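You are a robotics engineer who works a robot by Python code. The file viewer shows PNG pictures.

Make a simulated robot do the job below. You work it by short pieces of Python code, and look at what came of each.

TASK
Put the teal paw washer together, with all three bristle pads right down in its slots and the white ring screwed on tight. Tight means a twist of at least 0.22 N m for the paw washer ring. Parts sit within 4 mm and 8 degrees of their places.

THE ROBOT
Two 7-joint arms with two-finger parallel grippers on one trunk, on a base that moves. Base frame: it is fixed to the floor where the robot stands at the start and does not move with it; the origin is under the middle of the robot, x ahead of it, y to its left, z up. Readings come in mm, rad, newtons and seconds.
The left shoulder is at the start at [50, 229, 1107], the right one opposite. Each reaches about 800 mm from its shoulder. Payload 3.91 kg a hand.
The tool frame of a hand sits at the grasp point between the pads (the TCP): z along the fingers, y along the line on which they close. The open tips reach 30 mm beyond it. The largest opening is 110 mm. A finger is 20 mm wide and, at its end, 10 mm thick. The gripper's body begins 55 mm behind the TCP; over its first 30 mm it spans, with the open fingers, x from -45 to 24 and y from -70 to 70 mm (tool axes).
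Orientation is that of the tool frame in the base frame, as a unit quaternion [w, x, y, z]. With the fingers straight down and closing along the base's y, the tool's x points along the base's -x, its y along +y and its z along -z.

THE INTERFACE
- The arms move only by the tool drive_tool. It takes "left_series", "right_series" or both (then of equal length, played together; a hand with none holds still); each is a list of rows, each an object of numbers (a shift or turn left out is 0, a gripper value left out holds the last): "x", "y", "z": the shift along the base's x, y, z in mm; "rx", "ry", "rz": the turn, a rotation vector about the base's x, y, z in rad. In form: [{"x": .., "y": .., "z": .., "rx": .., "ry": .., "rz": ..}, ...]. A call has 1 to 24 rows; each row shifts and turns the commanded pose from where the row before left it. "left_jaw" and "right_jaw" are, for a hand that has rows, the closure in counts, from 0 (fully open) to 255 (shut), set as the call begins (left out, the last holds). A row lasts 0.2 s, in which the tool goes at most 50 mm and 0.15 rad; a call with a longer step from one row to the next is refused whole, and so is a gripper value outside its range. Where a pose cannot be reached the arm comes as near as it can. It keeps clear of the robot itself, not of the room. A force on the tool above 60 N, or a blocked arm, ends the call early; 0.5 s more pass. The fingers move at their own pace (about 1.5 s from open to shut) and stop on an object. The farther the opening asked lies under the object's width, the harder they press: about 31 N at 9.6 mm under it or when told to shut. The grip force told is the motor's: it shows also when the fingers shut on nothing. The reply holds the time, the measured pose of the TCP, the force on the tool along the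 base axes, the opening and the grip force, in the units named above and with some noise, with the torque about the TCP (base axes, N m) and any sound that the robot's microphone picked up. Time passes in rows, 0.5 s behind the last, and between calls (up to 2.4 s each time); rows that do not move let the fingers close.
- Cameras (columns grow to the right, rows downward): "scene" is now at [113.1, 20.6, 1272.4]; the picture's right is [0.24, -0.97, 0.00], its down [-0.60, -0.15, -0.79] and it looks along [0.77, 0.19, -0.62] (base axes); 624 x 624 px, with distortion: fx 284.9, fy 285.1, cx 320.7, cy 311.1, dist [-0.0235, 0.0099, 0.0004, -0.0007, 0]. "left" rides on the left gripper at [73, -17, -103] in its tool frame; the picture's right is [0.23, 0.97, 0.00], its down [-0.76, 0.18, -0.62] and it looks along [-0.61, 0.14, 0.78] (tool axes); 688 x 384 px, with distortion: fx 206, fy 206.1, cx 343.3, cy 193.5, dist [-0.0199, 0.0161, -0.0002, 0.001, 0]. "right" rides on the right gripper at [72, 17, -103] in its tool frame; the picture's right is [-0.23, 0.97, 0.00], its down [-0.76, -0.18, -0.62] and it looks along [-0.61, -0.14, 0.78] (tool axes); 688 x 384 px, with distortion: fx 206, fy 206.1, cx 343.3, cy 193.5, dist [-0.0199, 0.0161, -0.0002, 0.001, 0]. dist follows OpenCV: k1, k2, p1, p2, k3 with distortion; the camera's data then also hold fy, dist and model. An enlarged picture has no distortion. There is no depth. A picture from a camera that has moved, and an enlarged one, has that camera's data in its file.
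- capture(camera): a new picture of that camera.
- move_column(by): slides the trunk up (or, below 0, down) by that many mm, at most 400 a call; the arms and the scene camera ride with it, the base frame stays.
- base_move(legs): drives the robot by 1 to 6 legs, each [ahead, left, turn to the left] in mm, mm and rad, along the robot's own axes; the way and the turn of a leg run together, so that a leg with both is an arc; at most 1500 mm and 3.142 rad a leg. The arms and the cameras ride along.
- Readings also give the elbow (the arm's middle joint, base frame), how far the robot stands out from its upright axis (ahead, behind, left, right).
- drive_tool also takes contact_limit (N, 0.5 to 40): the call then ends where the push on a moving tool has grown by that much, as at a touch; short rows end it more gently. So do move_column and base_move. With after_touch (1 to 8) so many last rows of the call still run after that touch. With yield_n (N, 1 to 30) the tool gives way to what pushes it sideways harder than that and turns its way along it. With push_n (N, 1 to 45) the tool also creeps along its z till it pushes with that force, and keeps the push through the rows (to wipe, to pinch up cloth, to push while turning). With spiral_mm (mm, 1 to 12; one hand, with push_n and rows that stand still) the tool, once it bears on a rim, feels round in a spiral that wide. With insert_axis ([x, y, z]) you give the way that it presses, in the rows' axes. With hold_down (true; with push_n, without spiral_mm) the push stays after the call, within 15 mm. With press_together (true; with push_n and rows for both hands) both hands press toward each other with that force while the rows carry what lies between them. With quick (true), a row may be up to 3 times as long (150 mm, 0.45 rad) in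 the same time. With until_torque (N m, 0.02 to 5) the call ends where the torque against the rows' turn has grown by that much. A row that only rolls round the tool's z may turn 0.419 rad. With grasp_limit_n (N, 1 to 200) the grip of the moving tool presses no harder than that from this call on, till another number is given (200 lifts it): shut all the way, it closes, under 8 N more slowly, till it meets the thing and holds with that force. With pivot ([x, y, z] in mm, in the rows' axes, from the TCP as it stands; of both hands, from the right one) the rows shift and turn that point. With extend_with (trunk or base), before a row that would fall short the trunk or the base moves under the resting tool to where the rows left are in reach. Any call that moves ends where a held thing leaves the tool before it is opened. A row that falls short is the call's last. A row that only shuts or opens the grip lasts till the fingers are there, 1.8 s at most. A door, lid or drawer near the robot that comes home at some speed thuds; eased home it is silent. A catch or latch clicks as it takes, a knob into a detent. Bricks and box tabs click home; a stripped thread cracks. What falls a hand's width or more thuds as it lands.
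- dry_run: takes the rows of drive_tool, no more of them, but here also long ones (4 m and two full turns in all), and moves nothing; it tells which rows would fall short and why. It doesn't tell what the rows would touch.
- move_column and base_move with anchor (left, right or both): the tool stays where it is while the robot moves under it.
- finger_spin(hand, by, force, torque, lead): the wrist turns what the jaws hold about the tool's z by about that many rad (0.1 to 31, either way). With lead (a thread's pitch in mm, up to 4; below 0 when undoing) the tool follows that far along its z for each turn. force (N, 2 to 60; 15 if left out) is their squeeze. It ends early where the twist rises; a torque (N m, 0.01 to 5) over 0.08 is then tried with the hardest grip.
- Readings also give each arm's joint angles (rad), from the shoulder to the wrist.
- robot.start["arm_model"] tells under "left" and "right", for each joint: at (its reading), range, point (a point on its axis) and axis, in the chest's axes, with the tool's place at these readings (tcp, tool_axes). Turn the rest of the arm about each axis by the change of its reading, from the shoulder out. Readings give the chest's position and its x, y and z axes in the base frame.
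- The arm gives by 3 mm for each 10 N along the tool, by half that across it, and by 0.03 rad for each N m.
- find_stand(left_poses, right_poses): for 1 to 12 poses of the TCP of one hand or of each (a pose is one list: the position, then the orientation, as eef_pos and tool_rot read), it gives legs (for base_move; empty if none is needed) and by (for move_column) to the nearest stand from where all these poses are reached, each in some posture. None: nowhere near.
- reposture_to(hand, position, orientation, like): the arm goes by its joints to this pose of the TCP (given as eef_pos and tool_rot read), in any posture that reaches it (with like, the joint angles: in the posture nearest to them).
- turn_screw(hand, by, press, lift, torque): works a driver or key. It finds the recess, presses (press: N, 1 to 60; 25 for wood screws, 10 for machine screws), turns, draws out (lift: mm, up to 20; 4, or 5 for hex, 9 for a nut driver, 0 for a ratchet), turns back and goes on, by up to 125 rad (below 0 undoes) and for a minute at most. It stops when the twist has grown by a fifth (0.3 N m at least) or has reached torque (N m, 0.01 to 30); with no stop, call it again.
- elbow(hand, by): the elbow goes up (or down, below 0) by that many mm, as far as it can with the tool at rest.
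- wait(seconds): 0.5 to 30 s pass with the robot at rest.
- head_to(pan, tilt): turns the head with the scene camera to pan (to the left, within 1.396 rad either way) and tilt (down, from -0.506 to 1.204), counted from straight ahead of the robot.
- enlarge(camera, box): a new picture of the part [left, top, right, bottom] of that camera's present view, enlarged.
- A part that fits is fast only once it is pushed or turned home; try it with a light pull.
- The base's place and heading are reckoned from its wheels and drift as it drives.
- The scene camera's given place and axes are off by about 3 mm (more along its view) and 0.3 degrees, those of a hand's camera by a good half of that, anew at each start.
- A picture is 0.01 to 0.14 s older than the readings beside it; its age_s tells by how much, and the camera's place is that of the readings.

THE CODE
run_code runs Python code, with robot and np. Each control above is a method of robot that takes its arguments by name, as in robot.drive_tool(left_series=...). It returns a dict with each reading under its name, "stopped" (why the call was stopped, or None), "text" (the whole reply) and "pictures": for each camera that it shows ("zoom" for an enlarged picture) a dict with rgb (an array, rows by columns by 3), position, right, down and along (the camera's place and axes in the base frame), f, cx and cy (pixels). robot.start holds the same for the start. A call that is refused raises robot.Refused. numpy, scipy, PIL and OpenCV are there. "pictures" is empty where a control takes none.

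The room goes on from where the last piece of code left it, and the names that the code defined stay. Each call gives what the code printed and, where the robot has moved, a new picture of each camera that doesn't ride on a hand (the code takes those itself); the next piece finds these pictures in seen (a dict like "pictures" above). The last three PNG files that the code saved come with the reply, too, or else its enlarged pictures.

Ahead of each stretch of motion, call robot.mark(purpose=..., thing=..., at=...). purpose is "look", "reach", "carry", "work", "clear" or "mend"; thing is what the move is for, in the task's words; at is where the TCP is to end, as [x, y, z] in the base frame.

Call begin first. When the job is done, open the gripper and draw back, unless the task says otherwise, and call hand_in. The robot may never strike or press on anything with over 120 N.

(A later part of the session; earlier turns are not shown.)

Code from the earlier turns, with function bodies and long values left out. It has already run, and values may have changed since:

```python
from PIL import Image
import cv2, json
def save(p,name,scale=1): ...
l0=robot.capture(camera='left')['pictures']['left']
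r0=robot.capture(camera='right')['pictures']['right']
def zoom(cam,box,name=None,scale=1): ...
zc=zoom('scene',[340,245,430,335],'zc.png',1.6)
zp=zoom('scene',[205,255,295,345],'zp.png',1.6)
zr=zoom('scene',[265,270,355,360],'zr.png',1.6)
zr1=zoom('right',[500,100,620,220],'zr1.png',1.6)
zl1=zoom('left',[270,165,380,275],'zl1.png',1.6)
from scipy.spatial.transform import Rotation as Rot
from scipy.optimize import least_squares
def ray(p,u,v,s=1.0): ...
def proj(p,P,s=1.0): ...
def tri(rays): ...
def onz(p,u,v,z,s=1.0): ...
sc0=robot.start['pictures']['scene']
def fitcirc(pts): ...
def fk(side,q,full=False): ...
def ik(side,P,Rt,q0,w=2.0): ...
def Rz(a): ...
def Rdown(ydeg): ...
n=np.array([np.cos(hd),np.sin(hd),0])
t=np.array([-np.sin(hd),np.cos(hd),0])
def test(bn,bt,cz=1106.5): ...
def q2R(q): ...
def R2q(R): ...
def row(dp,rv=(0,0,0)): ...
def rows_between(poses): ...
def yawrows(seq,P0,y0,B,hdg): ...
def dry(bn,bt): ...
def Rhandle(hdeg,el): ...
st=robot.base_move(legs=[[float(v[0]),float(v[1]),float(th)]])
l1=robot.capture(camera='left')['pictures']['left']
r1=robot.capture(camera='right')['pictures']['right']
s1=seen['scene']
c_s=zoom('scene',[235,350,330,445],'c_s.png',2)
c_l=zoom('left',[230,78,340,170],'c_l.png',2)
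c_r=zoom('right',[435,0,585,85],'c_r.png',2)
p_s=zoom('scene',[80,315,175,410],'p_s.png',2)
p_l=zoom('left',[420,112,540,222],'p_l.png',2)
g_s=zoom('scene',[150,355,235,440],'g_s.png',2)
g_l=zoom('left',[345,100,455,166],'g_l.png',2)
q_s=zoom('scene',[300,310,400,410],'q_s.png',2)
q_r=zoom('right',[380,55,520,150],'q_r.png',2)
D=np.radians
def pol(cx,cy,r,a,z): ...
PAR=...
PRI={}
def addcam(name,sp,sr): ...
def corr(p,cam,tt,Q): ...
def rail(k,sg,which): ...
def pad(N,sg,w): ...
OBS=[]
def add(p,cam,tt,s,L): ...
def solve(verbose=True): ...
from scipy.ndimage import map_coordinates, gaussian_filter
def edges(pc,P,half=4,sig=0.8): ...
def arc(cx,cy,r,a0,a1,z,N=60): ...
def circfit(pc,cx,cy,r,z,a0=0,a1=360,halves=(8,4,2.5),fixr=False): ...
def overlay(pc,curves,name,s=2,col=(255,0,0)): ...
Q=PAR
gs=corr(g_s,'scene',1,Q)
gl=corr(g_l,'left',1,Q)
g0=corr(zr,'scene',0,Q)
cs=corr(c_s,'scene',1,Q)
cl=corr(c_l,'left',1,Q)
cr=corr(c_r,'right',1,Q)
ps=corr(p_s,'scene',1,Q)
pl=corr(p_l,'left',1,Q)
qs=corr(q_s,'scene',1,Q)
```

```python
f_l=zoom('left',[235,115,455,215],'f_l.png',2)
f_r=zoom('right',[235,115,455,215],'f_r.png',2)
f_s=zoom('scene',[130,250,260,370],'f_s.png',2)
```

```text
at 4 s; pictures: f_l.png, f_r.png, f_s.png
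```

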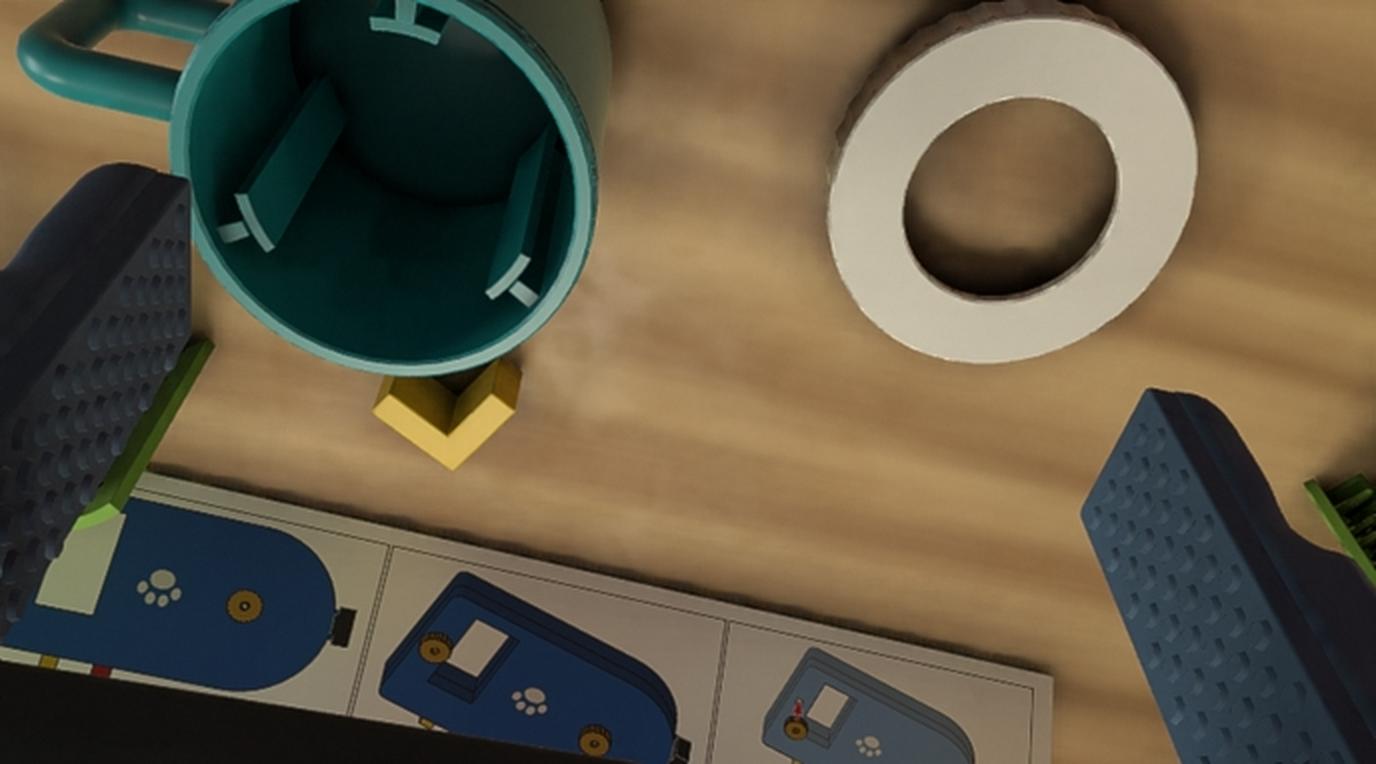

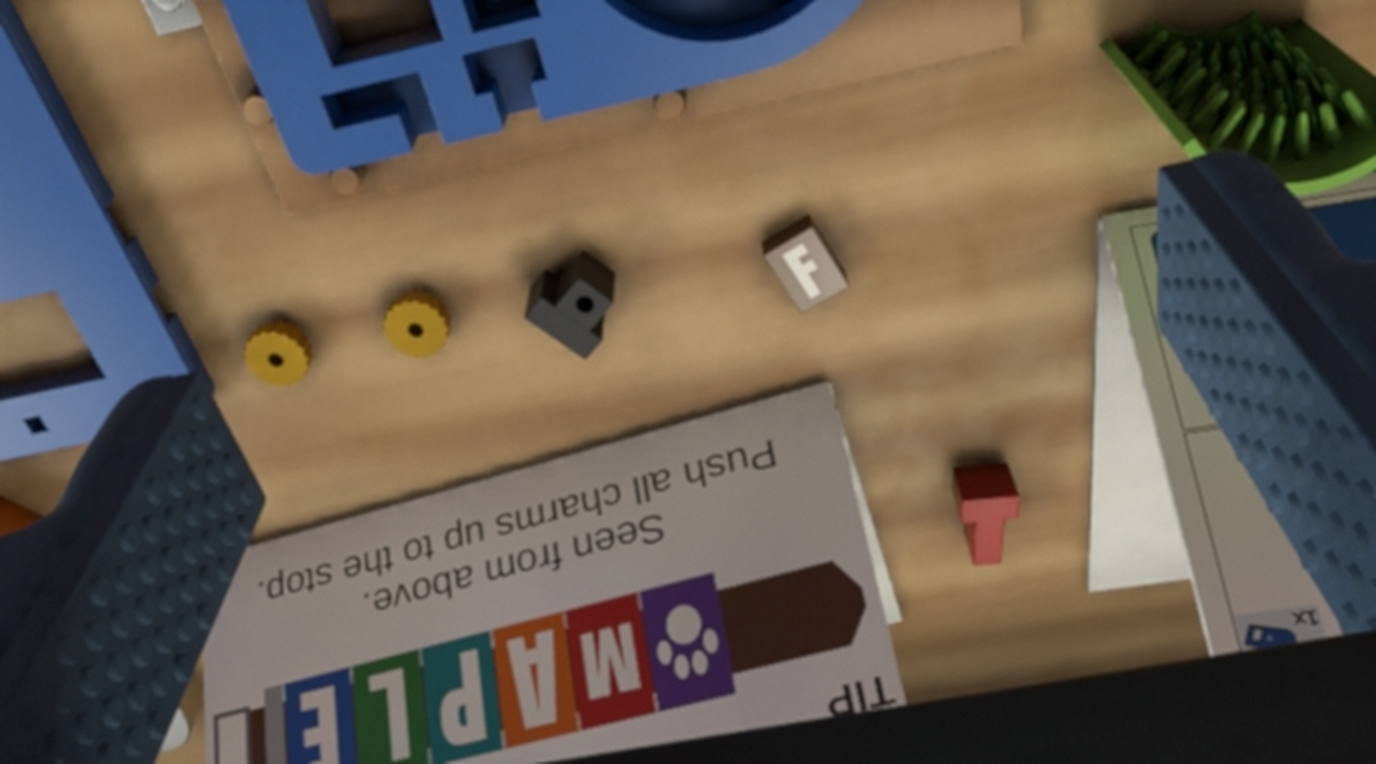

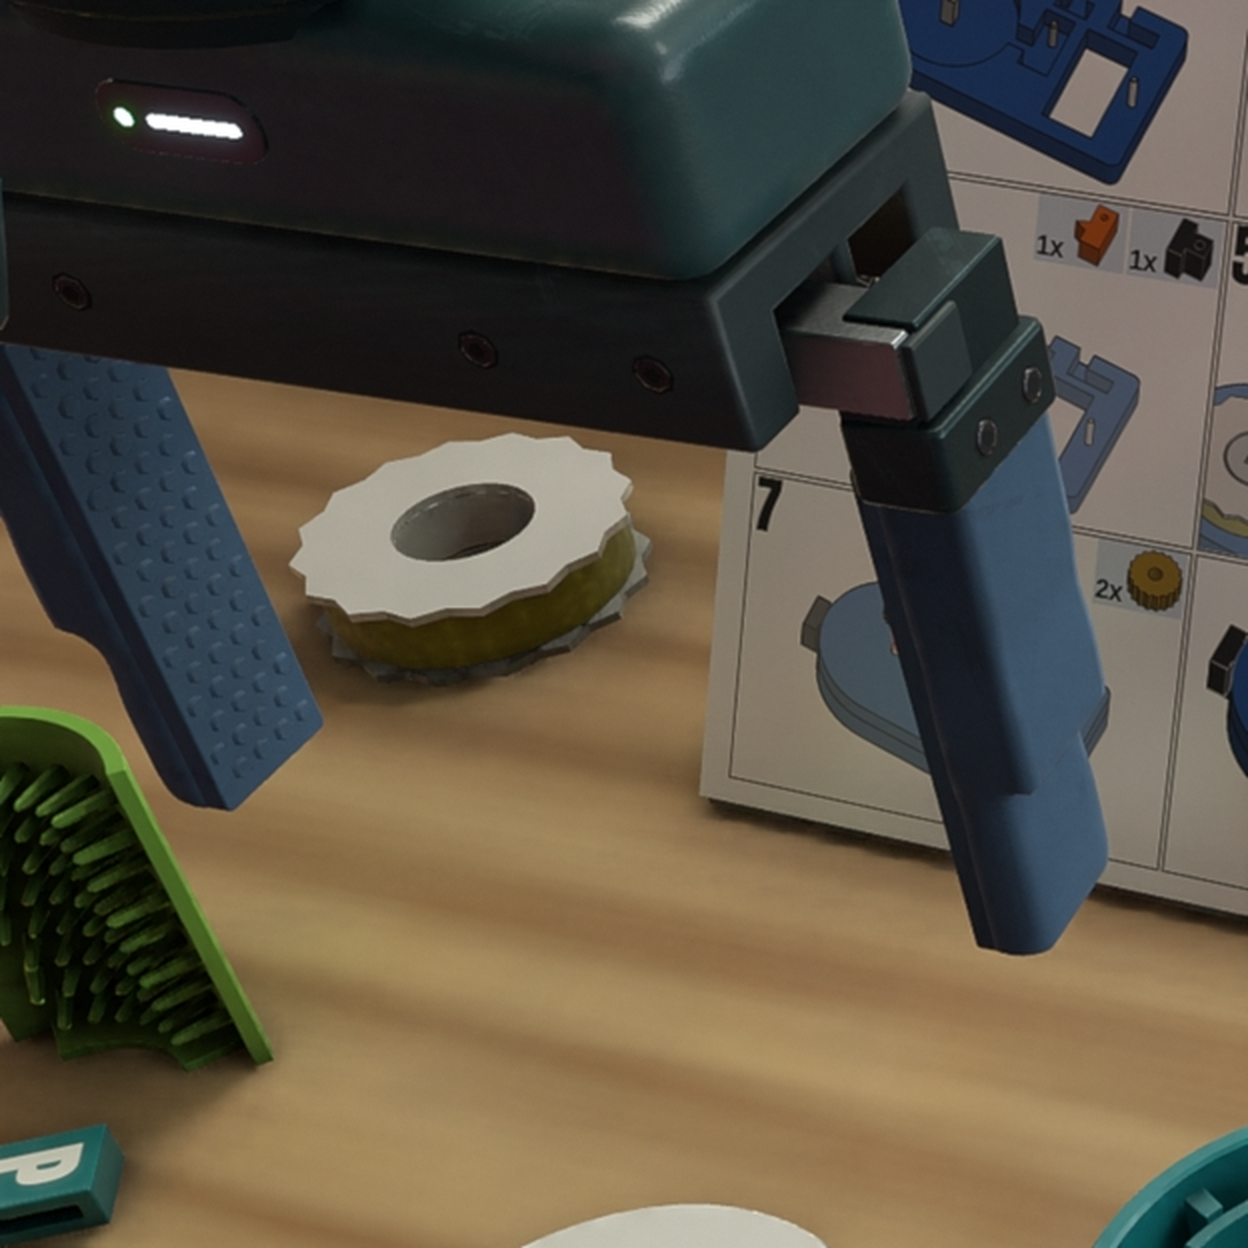

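```python
def tool(st,side): return np.array(st[side+'_eef_pos'],float),q2R(st[side+'_tool_rot'])
def toolfk(st,side):
    P,R=fk(side,st[side+'_joint angles']); C=np.array(st['chest axes']).T
    return np.array(st['chest position'])+C@P,C@R
st0=robot.start; st1=st
for s_,pp in (('left',(l0,l1)),('right',(r0,r1))):
    for stt,p in zip((st0,st1),pp):
        P,R=tool(stt,s_); P2,R2=toolfk(stt,s_); Rc=np.stack([p['right'],p['down'],p['along']],1)
        print(s_,R.T@(p['position']-P),R2.T@(p['position']-P2),Rot.from_matrix(R.T@Rc).as_rotvec(),Rot.from_matrix(R2.T@Rc).as_rotvec())
def ontooly(pc,u,v,s,T,y):
    o,d=ray(pc,u,v,s); o=T[1].T@(o-T[0]); d=T[1].T@d; return o+d*(y-o[1])/d[1]
TL=toolfk(st1,'left'); TR=toolfk(st1,'right')
for u,v,y in [(189,178,-55),(190,335,-55),(1148,388,55),(1081,513,55)]: print('L',ontooly(corr(f_l,'left',1,PAR),u,v,2,TL,y))
for u,v,y in [(202,372,-55),(266,499,-55),(1159,168,55),(1158,321,55)]: print('R',ontooly(corr(f_r,'right',1,PAR),u,v,2,TR,y))
for u,v,y in [(233,810,55),(324,722,55),(977,946,-55)]: print('S',ontooly(corr(f_s,'scene',1,PAR),u,v,2,TL,y))
for a,b in [((1148,388),(233,810)),((1081,513),(324,722)),((189,178),(977,946))]:
    P,e=tri([ray(corr(f_l,'left',1,PAR),*a,2),ray(corr(f_s,'scene',1,PAR),*b,2)]); print(TL[1].T@(P-TL[0]),e)
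```

```text
left [  72.239  -19.461 -102.561] [  73.389  -18.295 -103.69 ] [-0.569 -0.449  1.288] [-0.567 -0.449  1.287]
left [  70.112  -17.59  -104.557] [  71.721  -17.43  -103.978] [-0.567 -0.451  1.285] [-0.568 -0.449  1.287]
right [  73.2   16.9 -104. ] [  74.416   17.369 -104.193] [-0.48  -0.602  1.723] [-0.481 -0.601  1.723]
right [  72.93    17.477 -102.8  ] [  73.067   19.607 -103.279] [-0.478 -0.603  1.721] [-0.479 -0.602  1.722]
L [ 12.125 -55.     21.948]
L [ -6.275 -55.     22.09 ]
L [ 7.804 55.    30.011]
L [-11.432  55.     30.047]
R [  7.548 -55.     31.834]
R [-11.427 -55.     31.052]
R [13.255 55.    19.768]
R [-4.275 55.    19.991]
S [ 7.27 55.   29.34]
S [-11.631  55.     29.115]
S [  6.331 -55.     30.791]
[ 8.431 53.923 28.278] [0.25, 0.25]
[-10.381  53.837  28.048] [0.21, 0.21]
[  9.007 -56.866  28.009] [0.18, 0.18]
at 4 s; pictures: none, as the robot has not moved
```

```python
TC={'left':(np.array([72.7,-17.3,-103.2]),Rot.from_rotvec([-0.568,-0.4495,1.287]).as_matrix()),'right':(np.array([72.4,17.3,-103.2]),Rot.from_rotvec([-0.4795,-0.602,1.722]).as_matrix())}
def camR(p):
    U,_,Vt=np.linalg.svd(np.stack([p['right'],p['down'],p['along']],1)); return U@Vt
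def toolof(p,cam,tt,Q):
    Rc=camR(p); e=np.array([Q.get(f'{cam}_{tt}_{i}',0) for i in range(6)])
    pos=p['position']+Rc@e[:3]; Rc=Rc@Rot.from_rotvec(e[3:]).as_matrix()
    R=Rc@TC[cam][1].T; return pos-R@TC[cam][0],R
PAR.update(fw=9.5,fg=55.3,fh=29.6); PRI.update(fg=(55.2,0.25),fh=(29.6,0.4),Rp=(44,0.1),rp=(39.9,0.1))
for k in list(PRI):
    if k.count('_')==2: PRI[k]=(0,(0.5 if not k.startswith('scene') else 0.35) if int(k[-1])<3 else 0.0007)
def tip(p,cam,tt,sx,sy):
    def f(Q):
        P,R=toolof(p,cam,tt,Q); return P+R@[sx*Q['fw'],sy*Q['fg'],Q['fh']]
    return f
add(f_l,'left',1,2,[(tip(f_l,'left',1,1,-1),189,178),(tip(f_l,'left',1,-1,-1),190,335),(tip(f_l,'left',1,1,1),1148,388),(tip(f_l,'left',1,-1,1),1081,513)])
add(f_r,'right',1,2,[(tip(f_r,'right',1,1,-1),202,372),(tip(f_r,'right',1,-1,-1),266,499),(tip(f_r,'right',1,1,1),1159,168),(tip(f_r,'right',1,-1,1),1158,321)])
add(f_s,'scene',1,2,[(tip(f_l,'left',1,1,1),233,810),(tip(f_l,'left',1,-1,1),324,722),(tip(f_l,'left',1,1,-1),977,946)])
def free(nm,P):
    for i in range(3): PAR.setdefault(f'pt_{nm}_x_{i}',float(P[i]))
    return lambda Q: np.array([Q[f'pt_{nm}_x_{i}'] for i in range(3)])
Y1=free('y1',[860,85,790]);Y2=free('y2',[850,85,790]);Y3=free('y3',[850,55,790])
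add(f_l,'left',1,2,[(Y1,452,471),(Y2,451,437),(Y3,372,411)])
add(q_r,'right',1,2,[(Y1,1029,431),(Y2,1025,376),(Y3,918,387)])
add(c_s,'scene',1,2,[(Y1,668,78),(Y2,660,135),(Y3,797,185)])
solve()
Q=PAR
for s_,p in (('left',f_l),('right',f_r)):
    print(s_,toolof(p,s_,1,Q)[0],tool(st1,s_)[0],toolfk(st1,s_)[0])
gs=corr(g_s,'scene',1,Q); gl=corr(g_l,'left',1,Q); g0=corr(zr,'scene',0,Q)
for z in (Q['zt']+18,Q['zt']+20):
  for nm,pc in (('s',gs),('l',gl),('0',g0)):
    print(round(z,1),nm,circfit(pc,696,200,55.5,z,halves=(14,6,3)),circfit(pc,696,200,33,z,halves=(14,6,3)))
cs=corr(c_s,'scene',1,Q); cl=corr(c_l,'left',1,Q); cr=corr(c_r,'right',1,Q)
for z in (Q['zr']+7,Q['zr']+8,Q['zr']+9):
  for nm,pc in (('s',cs),('l',cl),('r',cr)):
    print(round(z,1),nm,circfit(pc,Q['cx'],Q['cy'],45.5,z,halves=(6,3)))
# top bristle row on pad C
qs=corr(q_s,'scene',1,Q); qr=corr(q_r,'right',1,Q)
P,e=tri([ray(qs,373,549,2),ray(qr,692,512,2)]); print('bristle tip',P,e,np.hypot(P[0]-Q['Cx'],P[1]-Q['Cy']),Q['zt']+Q['hp']-P[2])
P,e=tri([ray(qs,552,591,2),ray(qr,555,531,2)]); print('bristle tip',P,e,np.hypot(P[0]-Q['Cx'],P[1]-Q['Cy']),Q['zt']+Q['hp']-P[2])
```

```text
zt=761.4±1.1, cx=751.7±0.49, cy=33.25±0.48, psi=77.78±0.08, zr=856.9±0.84, r1=35.53±0.091, r2=38.17±0.095, al=11.74±0.058, be=2.74±0.11, ri=45.63±0.16, Rp=43.85±0.1, rp=40.01±0.097, ga=54.75±0.27, hp=97.12±0.25, Ax=642.3±0.67, Ay=316.1±1.1, Aa=157.8±0.11, Bx=690.0±0.7, By=395.9±1.3, Ba=24.64±0.16, Cx=864.5±0.75, Cy=-34.22±0.53, Ca=10.59±0.15, scene0=-2.543±0.64, scene1=2.424±0.7, scene2=3.19±0.91, scene3=-0.001483±0.00098, scene4=0.001206±0.0011, scene5=0.002022±0.00092, left0=0.5411±0.21, left1=-0.965±0.31, left2=0.4158±0.48, left3=-8.056e-05±0.0012, left4=0.0006481±0.0011, left5=-0.002792±0.00089, right0=0.01123±0.23, right1=0.2183±0.33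, right2=0.09928±0.49, right3=-0.001401±0.0015, right4=0.0004056±0.0013, right5=-0.0002468±0.00092, ox=-2.155±1.1, oy=6.194±1.2, oth=-0.001899±0.0013, fw=9.459±0.06, fg=55.35±0.14, fh=29.48±0.38
[2.47, 1.37, 2.13, 1.22, 1.17, 1.09, 0.75, 1.07, 1.07, 0.75, 1.32, 0.76, 1.04, 0.63, 1.45, 1.36, 1.39]
left [ 676.023   68.889 1053.462] [ 673.8   68.9 1052.4] [ 675.5     69.077 1052.99 ]
right [ 841.603 -218.595 1126.46 ] [ 841.6 -218.6 1126.6] [ 842.431 -220.727 1126.157]
779.4 s (array([695.9  , 200.28 ,  55.714]), 0.03, 90) (array([695.881, 200.287,  32.735]), 0.04, 90)
779.4 l (array([695.947, 199.984,  55.633]), 0.05, 90) (array([695.949, 200.012,  32.698]), 0.04, 90)
779.4 0 (array([696.991, 200.682,  55.033]), 0.09, 90) (array([696.13 , 200.408,  32.665]), 0.06, 90)
781.4 s (array([695.219, 198.61 ,  55.488]), 0.03, 90) (array([695.197, 198.613,  32.602]), 0.04, 90)
781.4 l (array([695.496, 199.081,  55.339]), 0.05, 90) (array([695.5  , 199.11 ,  32.524]), 0.03, 90)
781.4 0 (array([694.598, 199.974,  54.807]), 0.08, 90) (array([693.739, 199.706,  32.532]), 0.06, 90)
863.9 s (array([752.405,  33.675,  45.797]), 0.15, 90)
863.9 l (array([752.303,  33.177,  45.677]), 0.13, 90)
863.9 r (array([751.998,  33.351,  45.212]), 0.17, 70)
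864.9 s (array([751.839,  33.04 ,  45.663]), 0.15, 90)
864.9 l (array([751.817,  33.176,  45.518]), 0.13, 90)
864.9 r (array([752.04 ,  32.642,  45.082]), 0.17, 70)
865.9 s (array([751.288,  32.438,  45.549]), 0.15, 90)
865.9 l (array([751.339,  33.16 ,  45.365]), 0.14, 90)
865.9 r (array([751.748,  32.69 ,  45.62 ]), 0.09, 69)
bristle tip [881.117 -15.161 843.663] [0.2, 0.2] 25.271854504755826 14.901751628382044
bristle tip [888.185 -44.729 843.399] [0.2, 0.2] 25.896513828220943 15.165950511372216
at 4 s; pictures: none, as the robot has not moved
```

```python
for a,b in [((380,228),(405,187)),((211,211),(275,187))]:
    P,e=tri([ray(corr(s1,'scene',1,Q),*a),ray(corr(sc0,'scene',0,Q),*b)]); print('card top',P,P@n,P@t,e)
P=onz(qs,715,652,Q['zt'],2); print('card bottom',P,P@n,P@t)
from math import comb
def bez(C,u):
    C=np.array(C,float); k=len(C)-1
    return sum(comb(k,i)*np.outer((1-u)**(k-i)*u**i,C[i]) for i in range(k+1))
def ease(N):
    x=np.linspace(0,1,N+1); return 0.75*(0.5-0.5*np.cos(np.pi*x))+0.25*x
def path(C,R0,rv,N,r0=0.,r1=1.):
    """Bezier C by arc length, turn rv (base axes) spread over [r0,r1] of the way"""
    u=np.linspace(0,1,400); P=bez(C,u); s=np.r_[0,np.cumsum(np.linalg.norm(np.diff(P,axis=0),axis=1))]; s=s/max(s[-1],1e-9)
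    out=[]
    for e in ease(N):
        p=np.array([np.interp(e,s,P[:,i]) for i in range(3)]); f=np.clip((e-r0)/(r1-r0),0,1)
        out.append((p,Rot.from_rotvec(np.array(rv)*f).as_matrix()@R0))
    return out
def rvec(R0,R1): return Rot.from_matrix(R1@R0.T).as_rotvec()
def chk(rows): return round(max(np.linalg.norm([r['x'],r['y'],r['z']]) for r in rows),1),round(max(np.linalg.norm([r['rx'],r['ry'],r['rz']]) for r in rows),3)
def jaw(mm): return int(round(255*(1-mm/110)))
def azi(R): return float(np.degrees(np.arctan2(R[1,1],R[0,1])))
def fl(P): return [round(float(x),1) for x in P]
UP=np.array([0,0,1.])
RG=41.3; ZG=Q['zt']+Q['hp']+18
GA=pol(Q['Ax'],Q['Ay'],RG,Q['Aa'],ZG); GC=pol(Q['Cx'],Q['Cy'],RG,Q['Ca'],ZG)
CUR={'left':toolof(f_l,'left',1,Q),'right':toolof(f_r,'right',1,Q)}
N=17
PL,RL=CUR['left']; PR,RR=CUR['right']
pl_=path([PL,GA+UP*130+(PL-GA)*[.2,.2,0],GA+UP*28],RL,rvec(RL,Rdown(Q['Aa'])),N)
pr_=path([PR,GC+UP*170+(PR-GC)*[.2,.2,0],GC+UP*28],RR,rvec(RR,Rdown(Q['Ca'])),N)
Lr,Rr=rows_between(pl_),rows_between(pr_); print(chk(Lr),chk(Rr),GA,GC)
print(robot.dry_run(left_series=Lr,right_series=Rr)['text'])
```

```text
card top [1110.984   -6.54  1024.506] 1055.8011093063726 -345.8491031123991 [3.67, 3.67]
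card top [ 987.269  388.396 1029.906] 1058.7387989410079 67.99932941483007 [2.36, 2.36]
card bottom [959.863 -46.34  761.446] 899.7478531670558 -337.5476505652432
(np.float64(26.8), np.float64(0.073)) (np.float64(26.0), np.float64(0.142)) [604.043 331.681 876.565] [905.114 -26.627 876.565]
every row is in reach
at 4 s; pictures: scene
```

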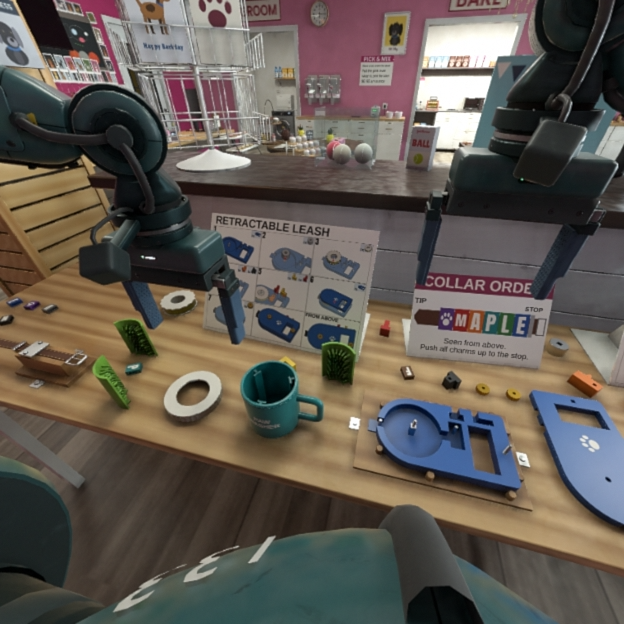

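```python
robot.mark(purpose='reach',thing='bristle pad',at=fl(GC+UP*28))
st=robot.drive_tool(left_series=Lr,right_series=Rr,left_jaw=jaw(26),right_jaw=jaw(26))
CMD={'left':pl_[-1],'right':pr_[-1]}
print(st['text'])
a_l=zoom('left',[250,110,440,215],'a_l.png',2); a_r=zoom('right',[250,110,440,215],'a_r.png',2)
def padcurves(x,y,a,zt,Q=PAR,h=97.1):
    o=arc(x,y,Q['Rp'],a-Q['ga'],a+Q['ga'],zt); i=arc(x,y,Q['rp'],a+Q['ga'],a-Q['ga'],zt); top=np.vstack([o,i,o[:1]])
    return [top,top-UP*h]+[np.array([p,p-UP*h]) for p in (o[0],o[-1],i[0],i[-1])]
for s_,p,N_ in (('left',a_l,'A'),('right',a_r,'C')):
    print(s_,'cmd',CMD[s_][0],'cam',toolof(p,s_,2,Q)[0],'read',tool(st,s_)[0],'fk',toolfk(st,s_)[0],rvec(CMD[s_][1],tool(st,s_)[1]))
    overlay(corr(p,s_,2,Q),padcurves(Q[N_+'x'],Q[N_+'y'],Q[N_+'a'],Q['zt']+Q['hp']),f'a_{s_[0]}.png')
```

```text
clock: 7.5
left_eef_pos: [602.2, 332.0, 904.2]
left_tool_rot: [0.001, -0.558, 0.83, 0.0]
left_wrist_force: [0.7, -0.3, 0.1]
left_wrist_torque: [0.01, -0.02, -0.03]
left_finger_gap: 26.1
left_finger_force: 0.1
left_joint angles: [-0.227, 1.33, 0.394, 1.78, -1.77, 1.772, -2.152]
left_elbow: [316.7, 258.5, 1037.7]
right_eef_pos: [905.6, -27.7, 903.5]
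right_tool_rot: [-0.001, 0.638, 0.77, -0.002]
right_wrist_force: [-0.1, -0.5, -0.3]
right_wrist_torque: [0.02, 0.0, 0.04]
right_finger_gap: 25.5
right_finger_force: 0.0
right_joint angles: [1.628, -0.159, -1.749, 0.869, -1.405, 1.468, -0.435]
right_elbow: [814.7, -312.1, 1120.4]
left joints allow a turn about the tool's z of: [0.873, -5.236]
right joints allow a turn about the tool's z of: [3.491, -2.443]
trunk travel left (down, up): [-327.0, 176.0]
robot x, y, heading: [428.8, -268.5, 0.308]
stands out: [586.0, 295.0, 589.0, 295.0]
chest position: [430.1, -266.4, 1108.2]
chest axes: [[0.9526, 0.3041, 0.0], [-0.3041, 0.9526, 0.0], [0.0, 0.0, 1.0]]
head pan, tilt: [0.241, 0.663]
left cmd [604.043 331.681 904.565] cam [603.506 332.407 905.06 ] read [602.2 332.  904.2] fk [604.341 332.34  905.507] [ 0.001 -0.002 -0.   ]
right cmd [905.114 -26.627 904.565] cam [904.142 -28.075 902.102] read [905.6 -27.7 903.5] fk [906.824 -27.871 903.571] [-0.002  0.004  0.002]
at 7 s; pictures: scene, a_l.png, a_r.png
```

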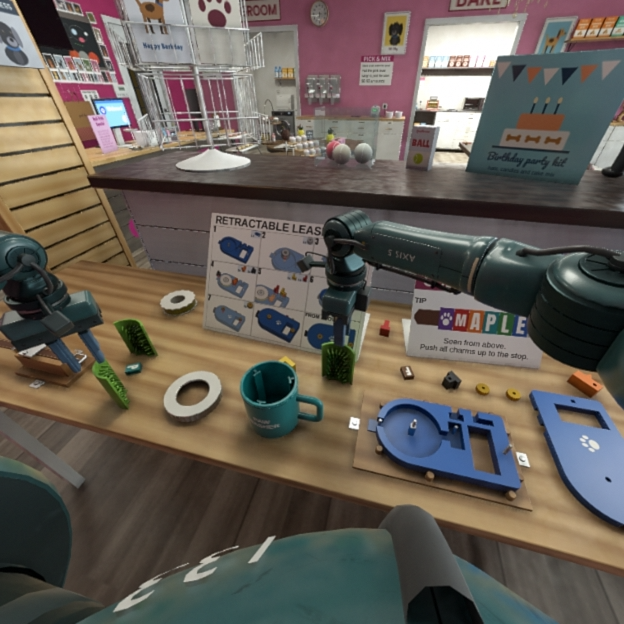

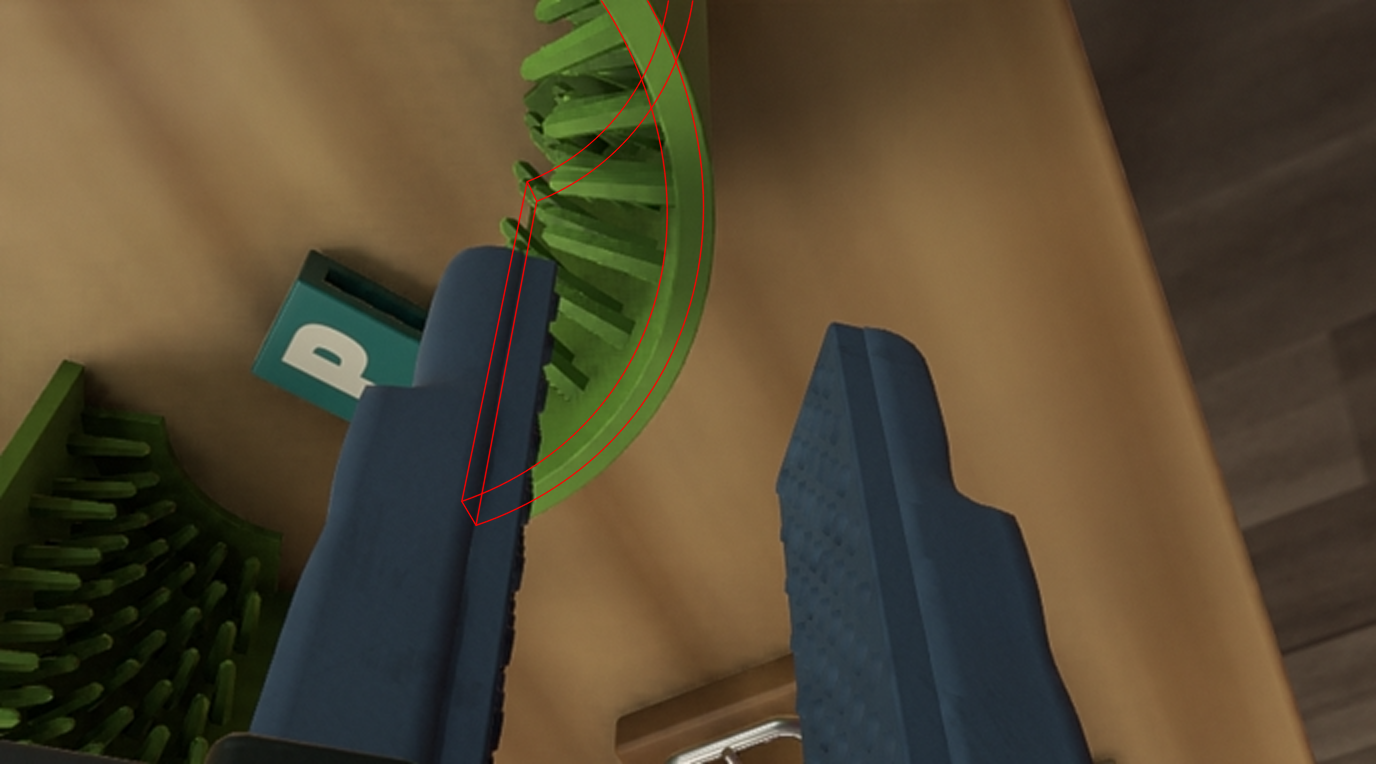

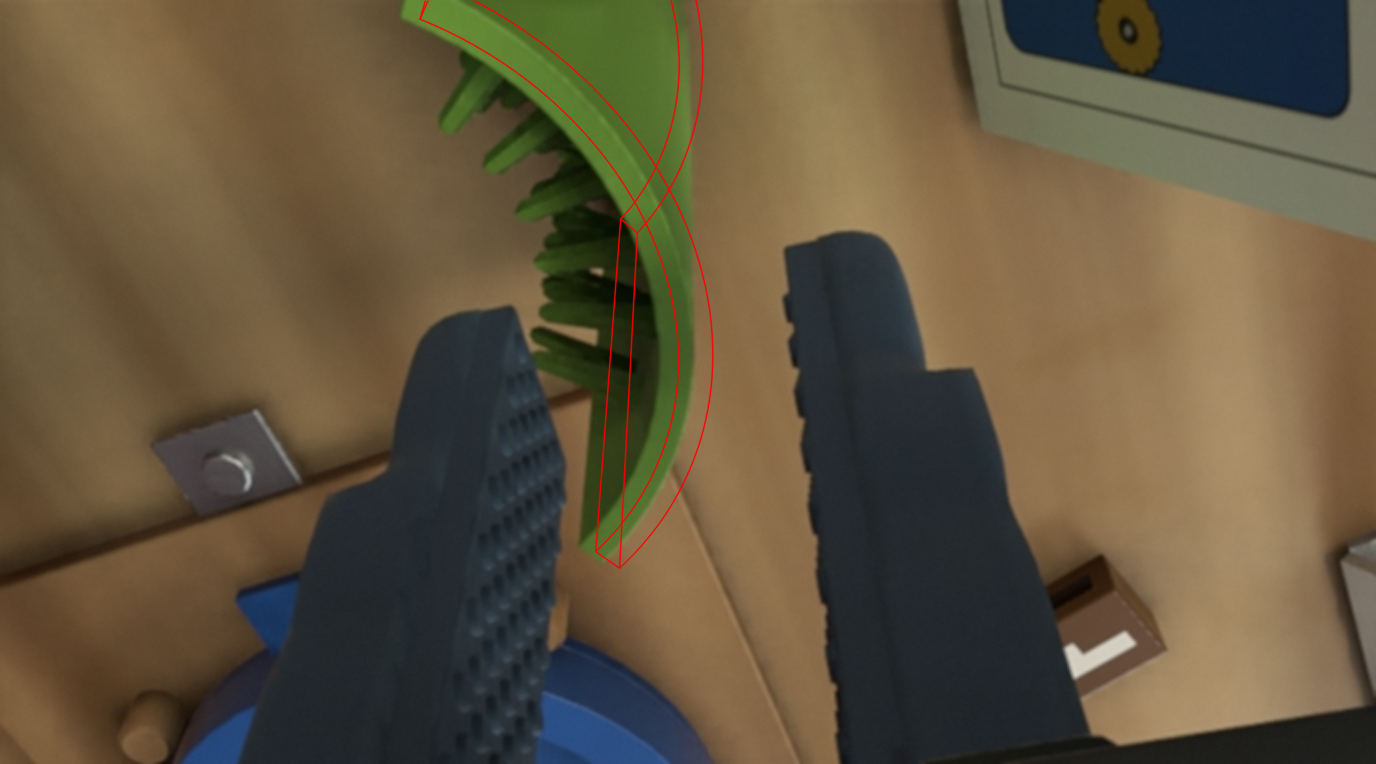

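```python
def camat(p,side,T):
    P,R=T; Rc=R@TC[side][1]; o=dict(p); o.update(position=P+R@TC[side][0],right=Rc[:,0],down=Rc[:,1],along=Rc[:,2])
    return corr(o,side,99,PAR)
def seg(a,b,N=30,m=0.06): return np.array([a+(b-a)*f for f in np.linspace(m,1-m,N)])
def track(views,model,x0,prior,halves=(14,8,4,2.5,2),smin=2.5):
    """views: list of corrected pictures; model(x,i)-> list of 3D curves"""
    x=np.array(x0,float); x0=x.copy(); prior=np.array(prior,float)
    for h in halves:
        data=[]
        for i,pc in enumerate(views):
            H,W=pc['rgb'].shape[:2]; dd=[]
            for c in model(x,i):
                uv,s=edges(pc,c,h); u0=proj(pc,c); tg=np.gradient(u0,axis=0); tg/=np.linalg.norm(tg,axis=1)[:,None]
                ok=(u0[:,0]>3)&(u0[:,0]<W-4)&(u0[:,1]>3)&(u0[:,1]<H-4)&(s>smin)
                dd.append((uv,np.stack([-tg[:,1],tg[:,0]],1),ok))
            data.append(dd)
        def f(x):
            r=[((proj(pc,c)-uv)*nr).sum(1)[ok] for i,pc in enumerate(views) for c,(uv,nr,ok) in zip(model(x,i),data[i])]
            return np.concatenate(r+[(x-x0)/prior])
        r=least_squares(f,x,loss='cauchy',f_scale=max(0.4,h/6)); x=r.x
    sd=np.sqrt(np.diag(np.linalg.pinv(r.jac.T@r.jac)))
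    return x,sd,round(float(np.mean(np.abs(r.fun)<0.6)),2),len(r.fun)
a_l=zoom('left',[230,65,460,200],'a_l.png',2); a_r=zoom('right',[230,65,460,200],'a_r.png',2)
def padedges(x,y,zt,a,ends=(1,-1),h=97.1):
    Q=PAR; g=Q['ga']; L=[arc(x,y,Q['Rp'],a-g+2,a+g-2,zt),arc(x,y,Q['rp'],a-g+2,a+g-2,zt)]
    for sg in (1,-1):
        o=pol(x,y,Q['Rp'],a+sg*g,zt); i=pol(x,y,Q['rp'],a+sg*g,zt)
        L.append(seg(o,i,8,0.25))
        if sg in ends: L.append(seg(i,i-UP*h))
    return L
FIT={}
for s_,p,N_,dx in (('left',a_l,'A',[-0.5,0,0]),('right',a_r,'C',[-1,1,2])):
    pc=camat(p,s_,(CMD[s_][0],tool(st,s_)[1]))
    x0=[Q[N_+'x']+dx[0],Q[N_+'y']+dx[1],Q['zt']+Q['hp']+dx[2],Q[N_+'a']]
    x,sd,q,m=track([pc],lambda x,i:padedges(*x),x0,[3,3,2,0.3],halves=(7,5,3,2))
    FIT[N_]=x; print(N_,x,x-[Q[N_+'x'],Q[N_+'y'],Q['zt']+Q['hp'],Q[N_+'a']],sd,q,m)
    overlay(pc,padcurves(x[0],x[1],x[3],x[2]),f'a_{s_[0]}.png')
```

```text
A [642.044 317.948 856.888 158.382] [-0.246  1.852 -1.677  0.553] [0.062 0.208 0.471 0.109] 0.71 188
C [863.186 -32.163 861.208  11.137] [-1.332  2.054  2.644  0.546] [0.05  0.165 0.313 0.115] 0.73 189
at 7 s; pictures: a_l.png, a_r.png
```

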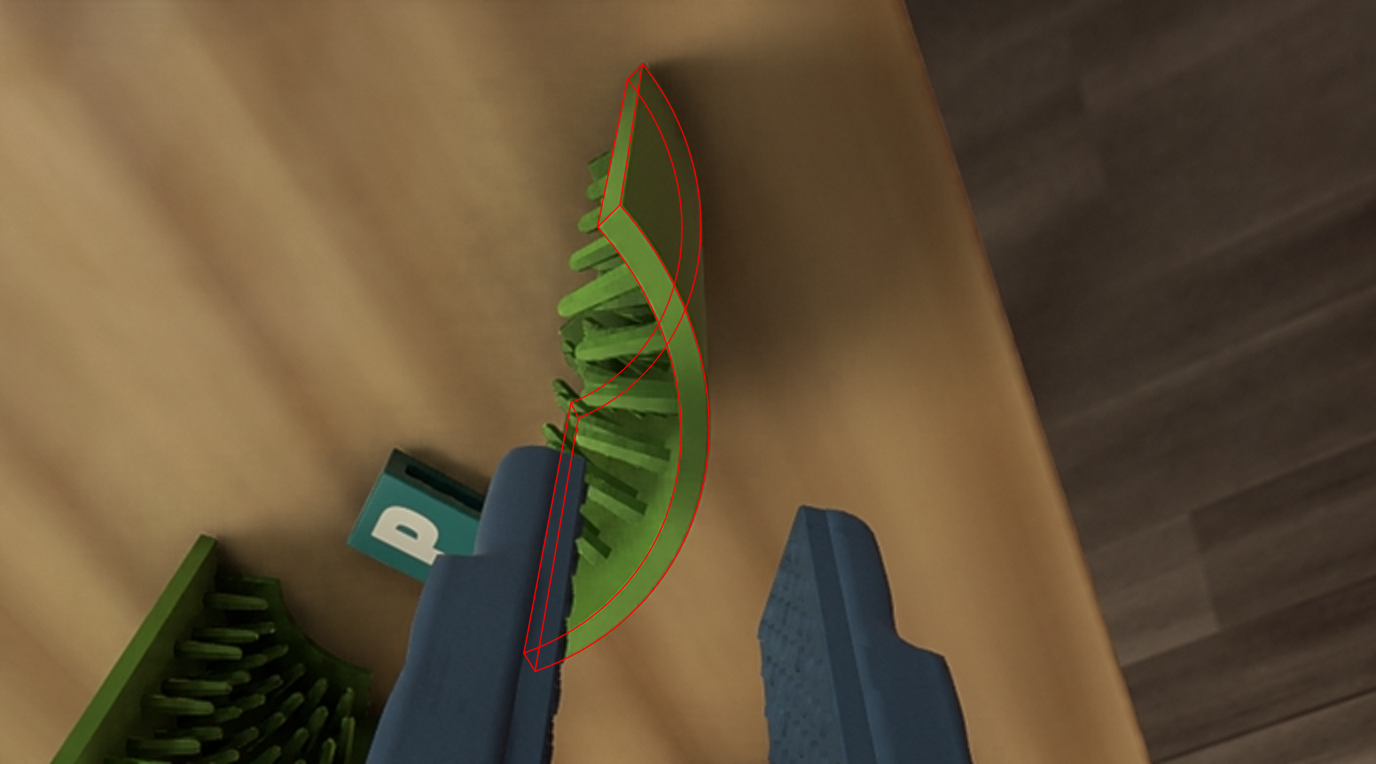

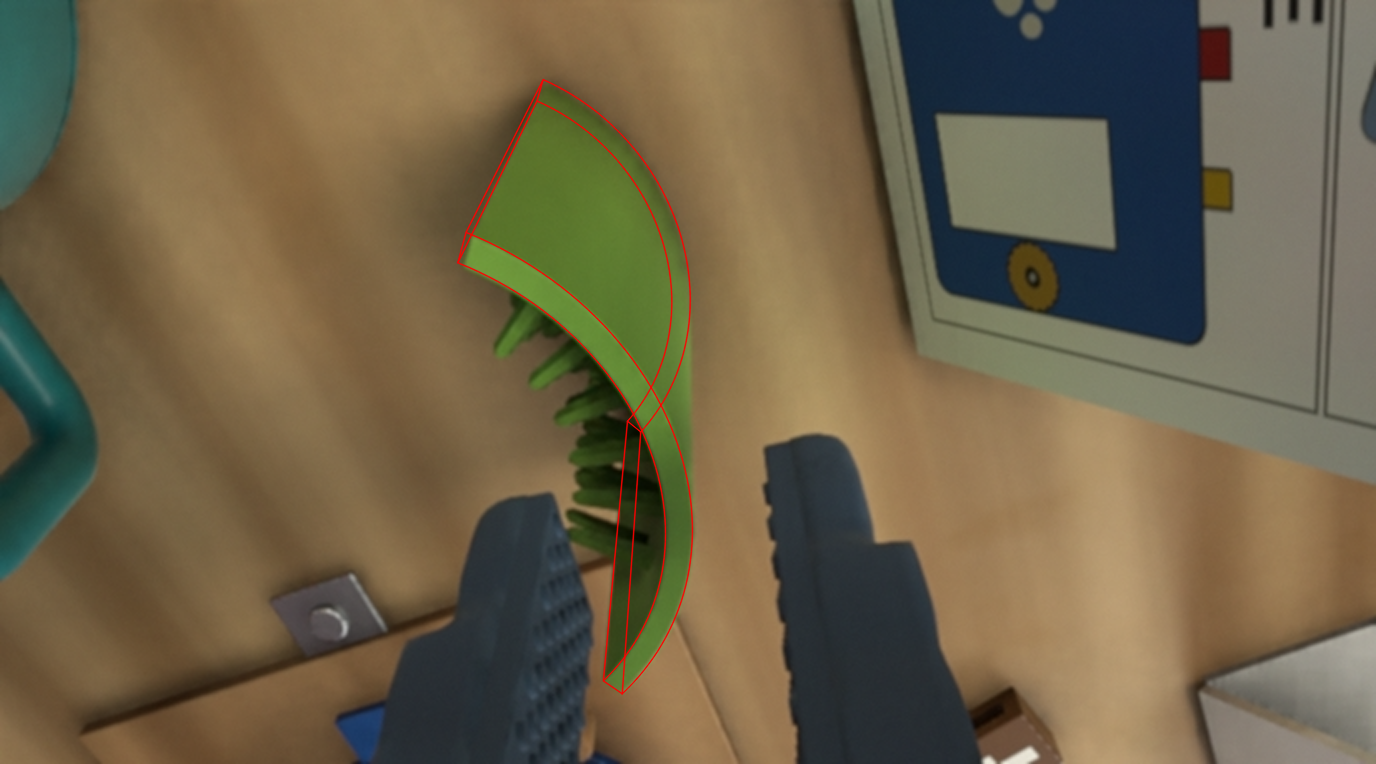

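```python
def line(T0,T1,N): return path([T0[0],T1[0]],T0[1],rvec(T0[1],T1[1]),N)
def brief(st,sides=('left','right')):
    print('stopped:',st['stopped'],{k:v for k,v in st.items() if 'sound' in k or 'heard' in k or 'mic' in k})
    for s_ in sides:
        P,R=tool(st,s_); print(s_,P,'az',round(azi(R),1),'z',R[:,2],'F',st[s_+'_wrist_force'],'T',st[s_+'_wrist_torque'],'gap',st[s_+'_finger_gap'],st[s_+'_finger_force'])
xa,xc=FIT['A'],FIT['C']
TA=(pol(xa[0],xa[1]-0.3,RG,xa[3]-0.2,xa[2]+0.6+18.5),Rdown(xa[3]-0.2)); TCc=(pol(xc[0],xc[1]-0.2,RG,xc[3]-0.2,xc[2]-0.4+18.5),Rdown(xc[3]-0.3))
robot.mark(purpose='reach',thing='bristle pad',at=fl(TCc[0]))
st=robot.drive_tool(left_series=rows_between(line(CMD['left'],TA,4)),right_series=rows_between(line(CMD['right'],TCc,4)))
CMD={'left':TA,'right':TCc}; brief(st)
if st['stopped'] is None and abs(st['left_wrist_force'][2])<2.5 and abs(st['right_wrist_force'][2])<2.5:
    st=robot.drive_tool(left_series=[row([0,0,0])],right_series=[row([0,0,0])],left_jaw=255,right_jaw=255); brief(st)
a_l=zoom('left',[230,65,460,200],'a_l.png',2); a_r=zoom('right',[230,65,460,200],'a_r.png',2)
```

```text
stopped: None {}
left [602.2 331.9 875.5] az 158.4 z [ 0.001  0.003 -1.   ] F [-0.1, -0.3, -0.6] T [0.02, -0.03, -0.02] gap 26.1 0.0
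right [905.2 -24.4 877.6] az 10.9 z [-0.004 -0.002 -1.   ] F [-0.4, -0.4, 0.2] T [-0.02, -0.01, 0.03] gap 25.5 0.1
stopped: None {}
left [602.2 331.8 875.3] az 158.4 z [ 0.001  0.003 -1.   ] F [-0.7, -1.4, -1.2] T [0.03, 0.03, -0.01] gap 4.5 31.2
right [905.2 -24.4 877.7] az 10.9 z [-0.004 -0.002 -1.   ] F [-0.5, -1.0, -0.5] T [0.03, 0.0, -0.01] gap 4.4 30.7
at 9 s; pictures: scene, a_l.png, a_r.png
```

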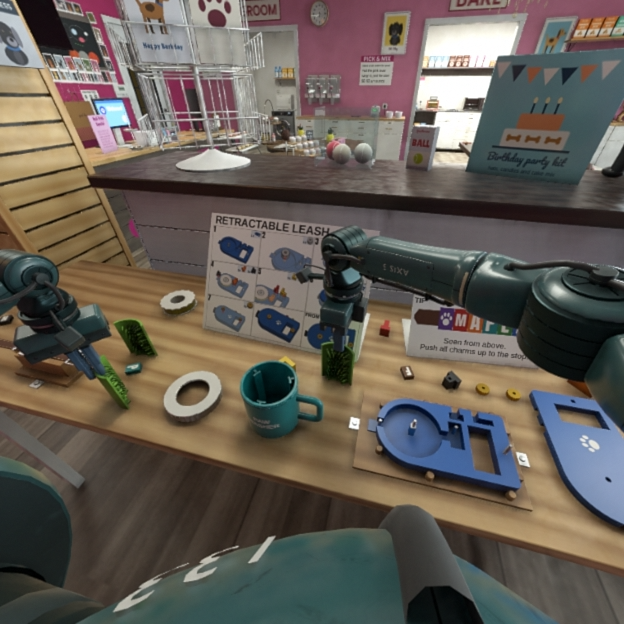

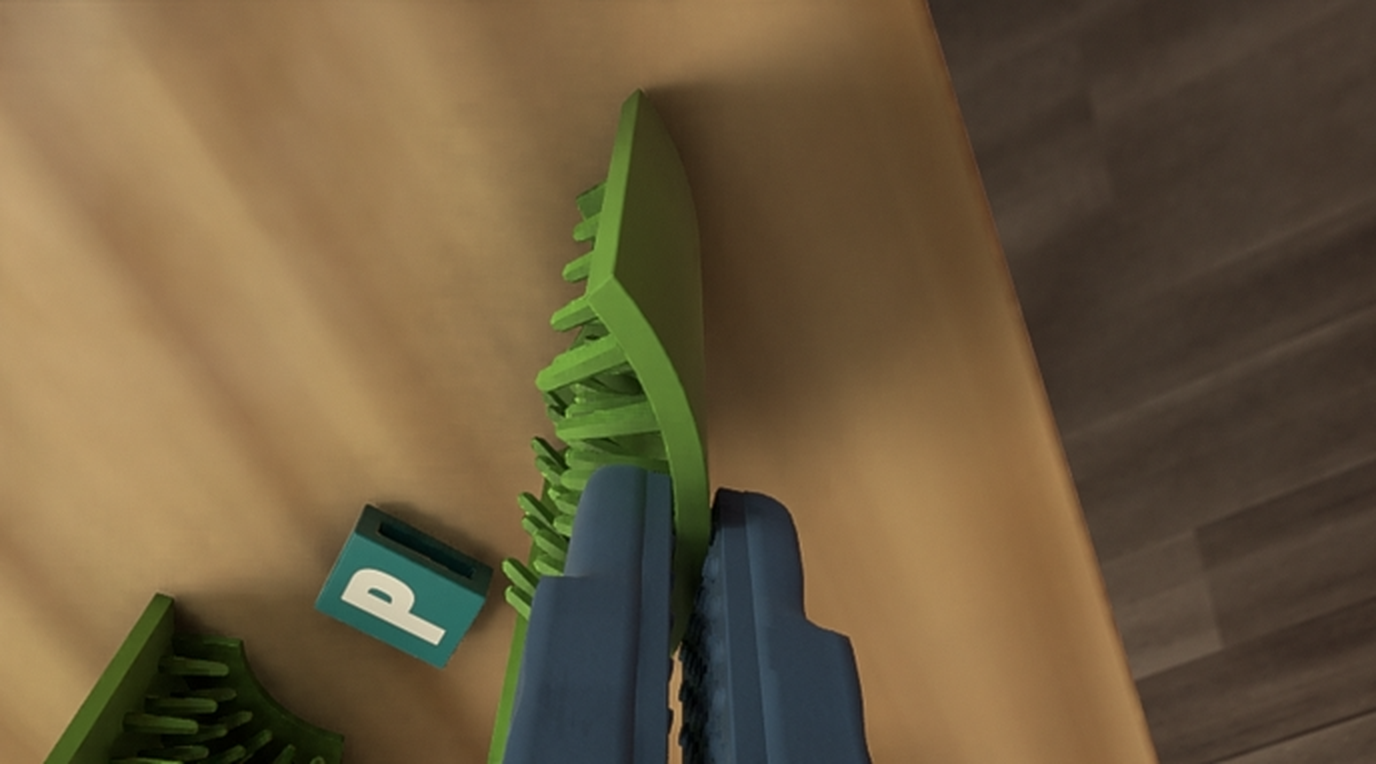

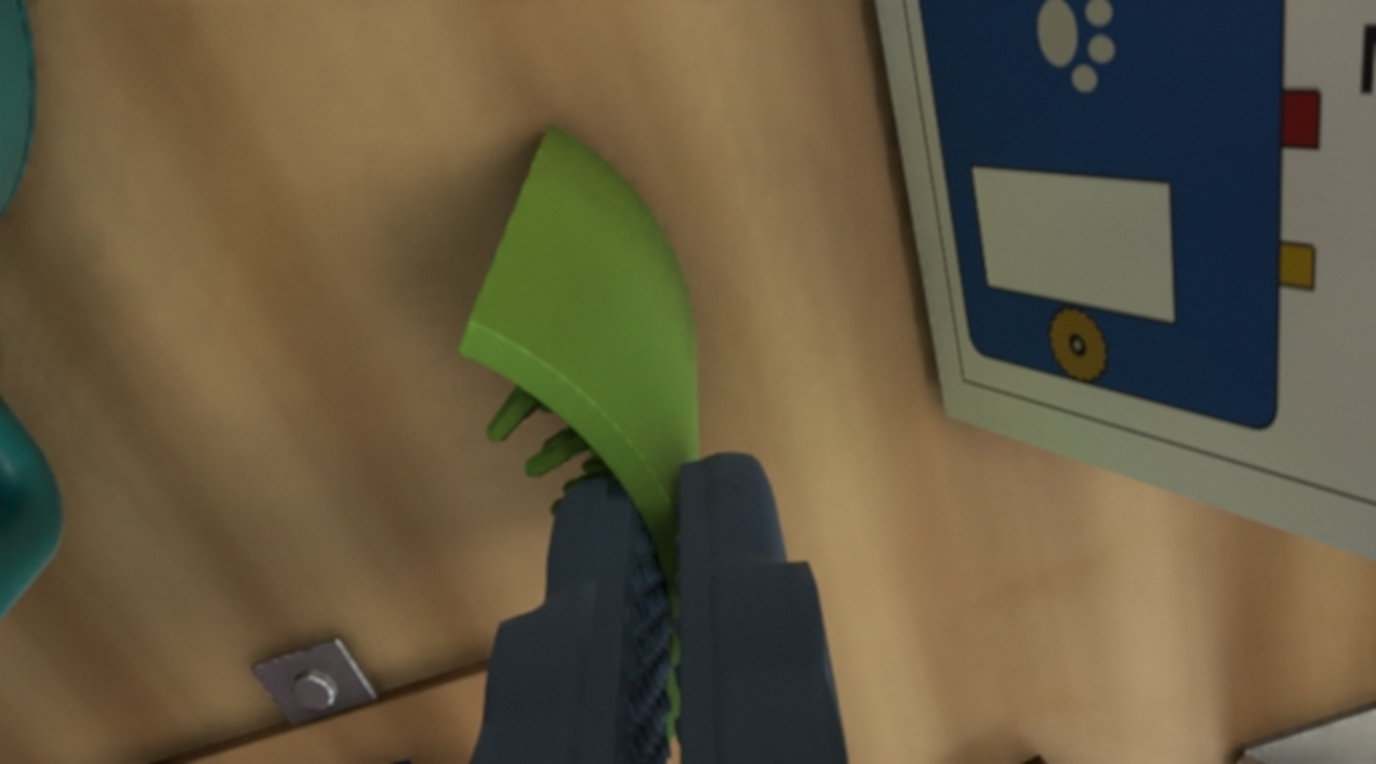

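```python
CUP=np.array([751.8,33.2]); ZR=865.0; PSI=77.8
def slotpose(a,z,flip=False): return (pol(CUP[0],CUP[1],RG,a,z),Rdown(a+(180 if flip else 0)))
def padclear(poses,sg=1):
    m=1e9
    for P,R in poses:
        for a in np.linspace(-55,55,9):
            for r in (44,25):
                p=P+R@[r*np.sin(D(a)),sg*(r*np.cos(D(a))-RG),115.6]
                d=max(np.hypot(*(p[:2]-CUP))-50,p[2]-ZR)
                d2=max(np.hypot(p[0]-775,p[1]+40)-30,p[2]-852)
                m=min(m,d,d2)
    return m
P0,R0=CMD['right']; H=slotpose(PSI-180,988)
pp=path([P0,P0+UP*140,P0+[-20,0,165],H[0]+UP*45,H[0]],R0,rvec(R0,H[1]),22,0.08,1.0)
rows=rows_between(pp); print(chk(rows),padclear(pp)); d=robot.dry_run(right_series=rows); print(d['text'])
if 'every row' in d['text'] and chk(rows)[1]<=0.15 and padclear(pp)>6:
    robot.mark(purpose='carry',thing='bristle pad',at=fl(H[0]))
    st=robot.drive_tool(right_series=rows); CMD['right']=H; brief(st)
    h_r=zoom('right',[200,50,440,195],'h_r.png',2); h_s=zoom('scene',[220,300,350,430],'h_s.png',2)
```

```text
(np.float64(18.4), np.float64(0.139)) 7.399999999999977
every row is in reach
stopped: None {}
left [602.2 331.8 875.4] az 158.4 z [ 0.001  0.003 -1.   ] F [0.1, 0.3, -0.7] T [0.02, 0.02, 0.02] gap 4.5 30.7
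right [744.4  -7.9 988.2] az -102.4 z [-0.    -0.004 -1.   ] F [0.1, 0.9, 0.3] T [0.01, 0.01, 0.05] gap 4.3 30.8
at 14 s; pictures: scene, h_r.png, h_s.png
```

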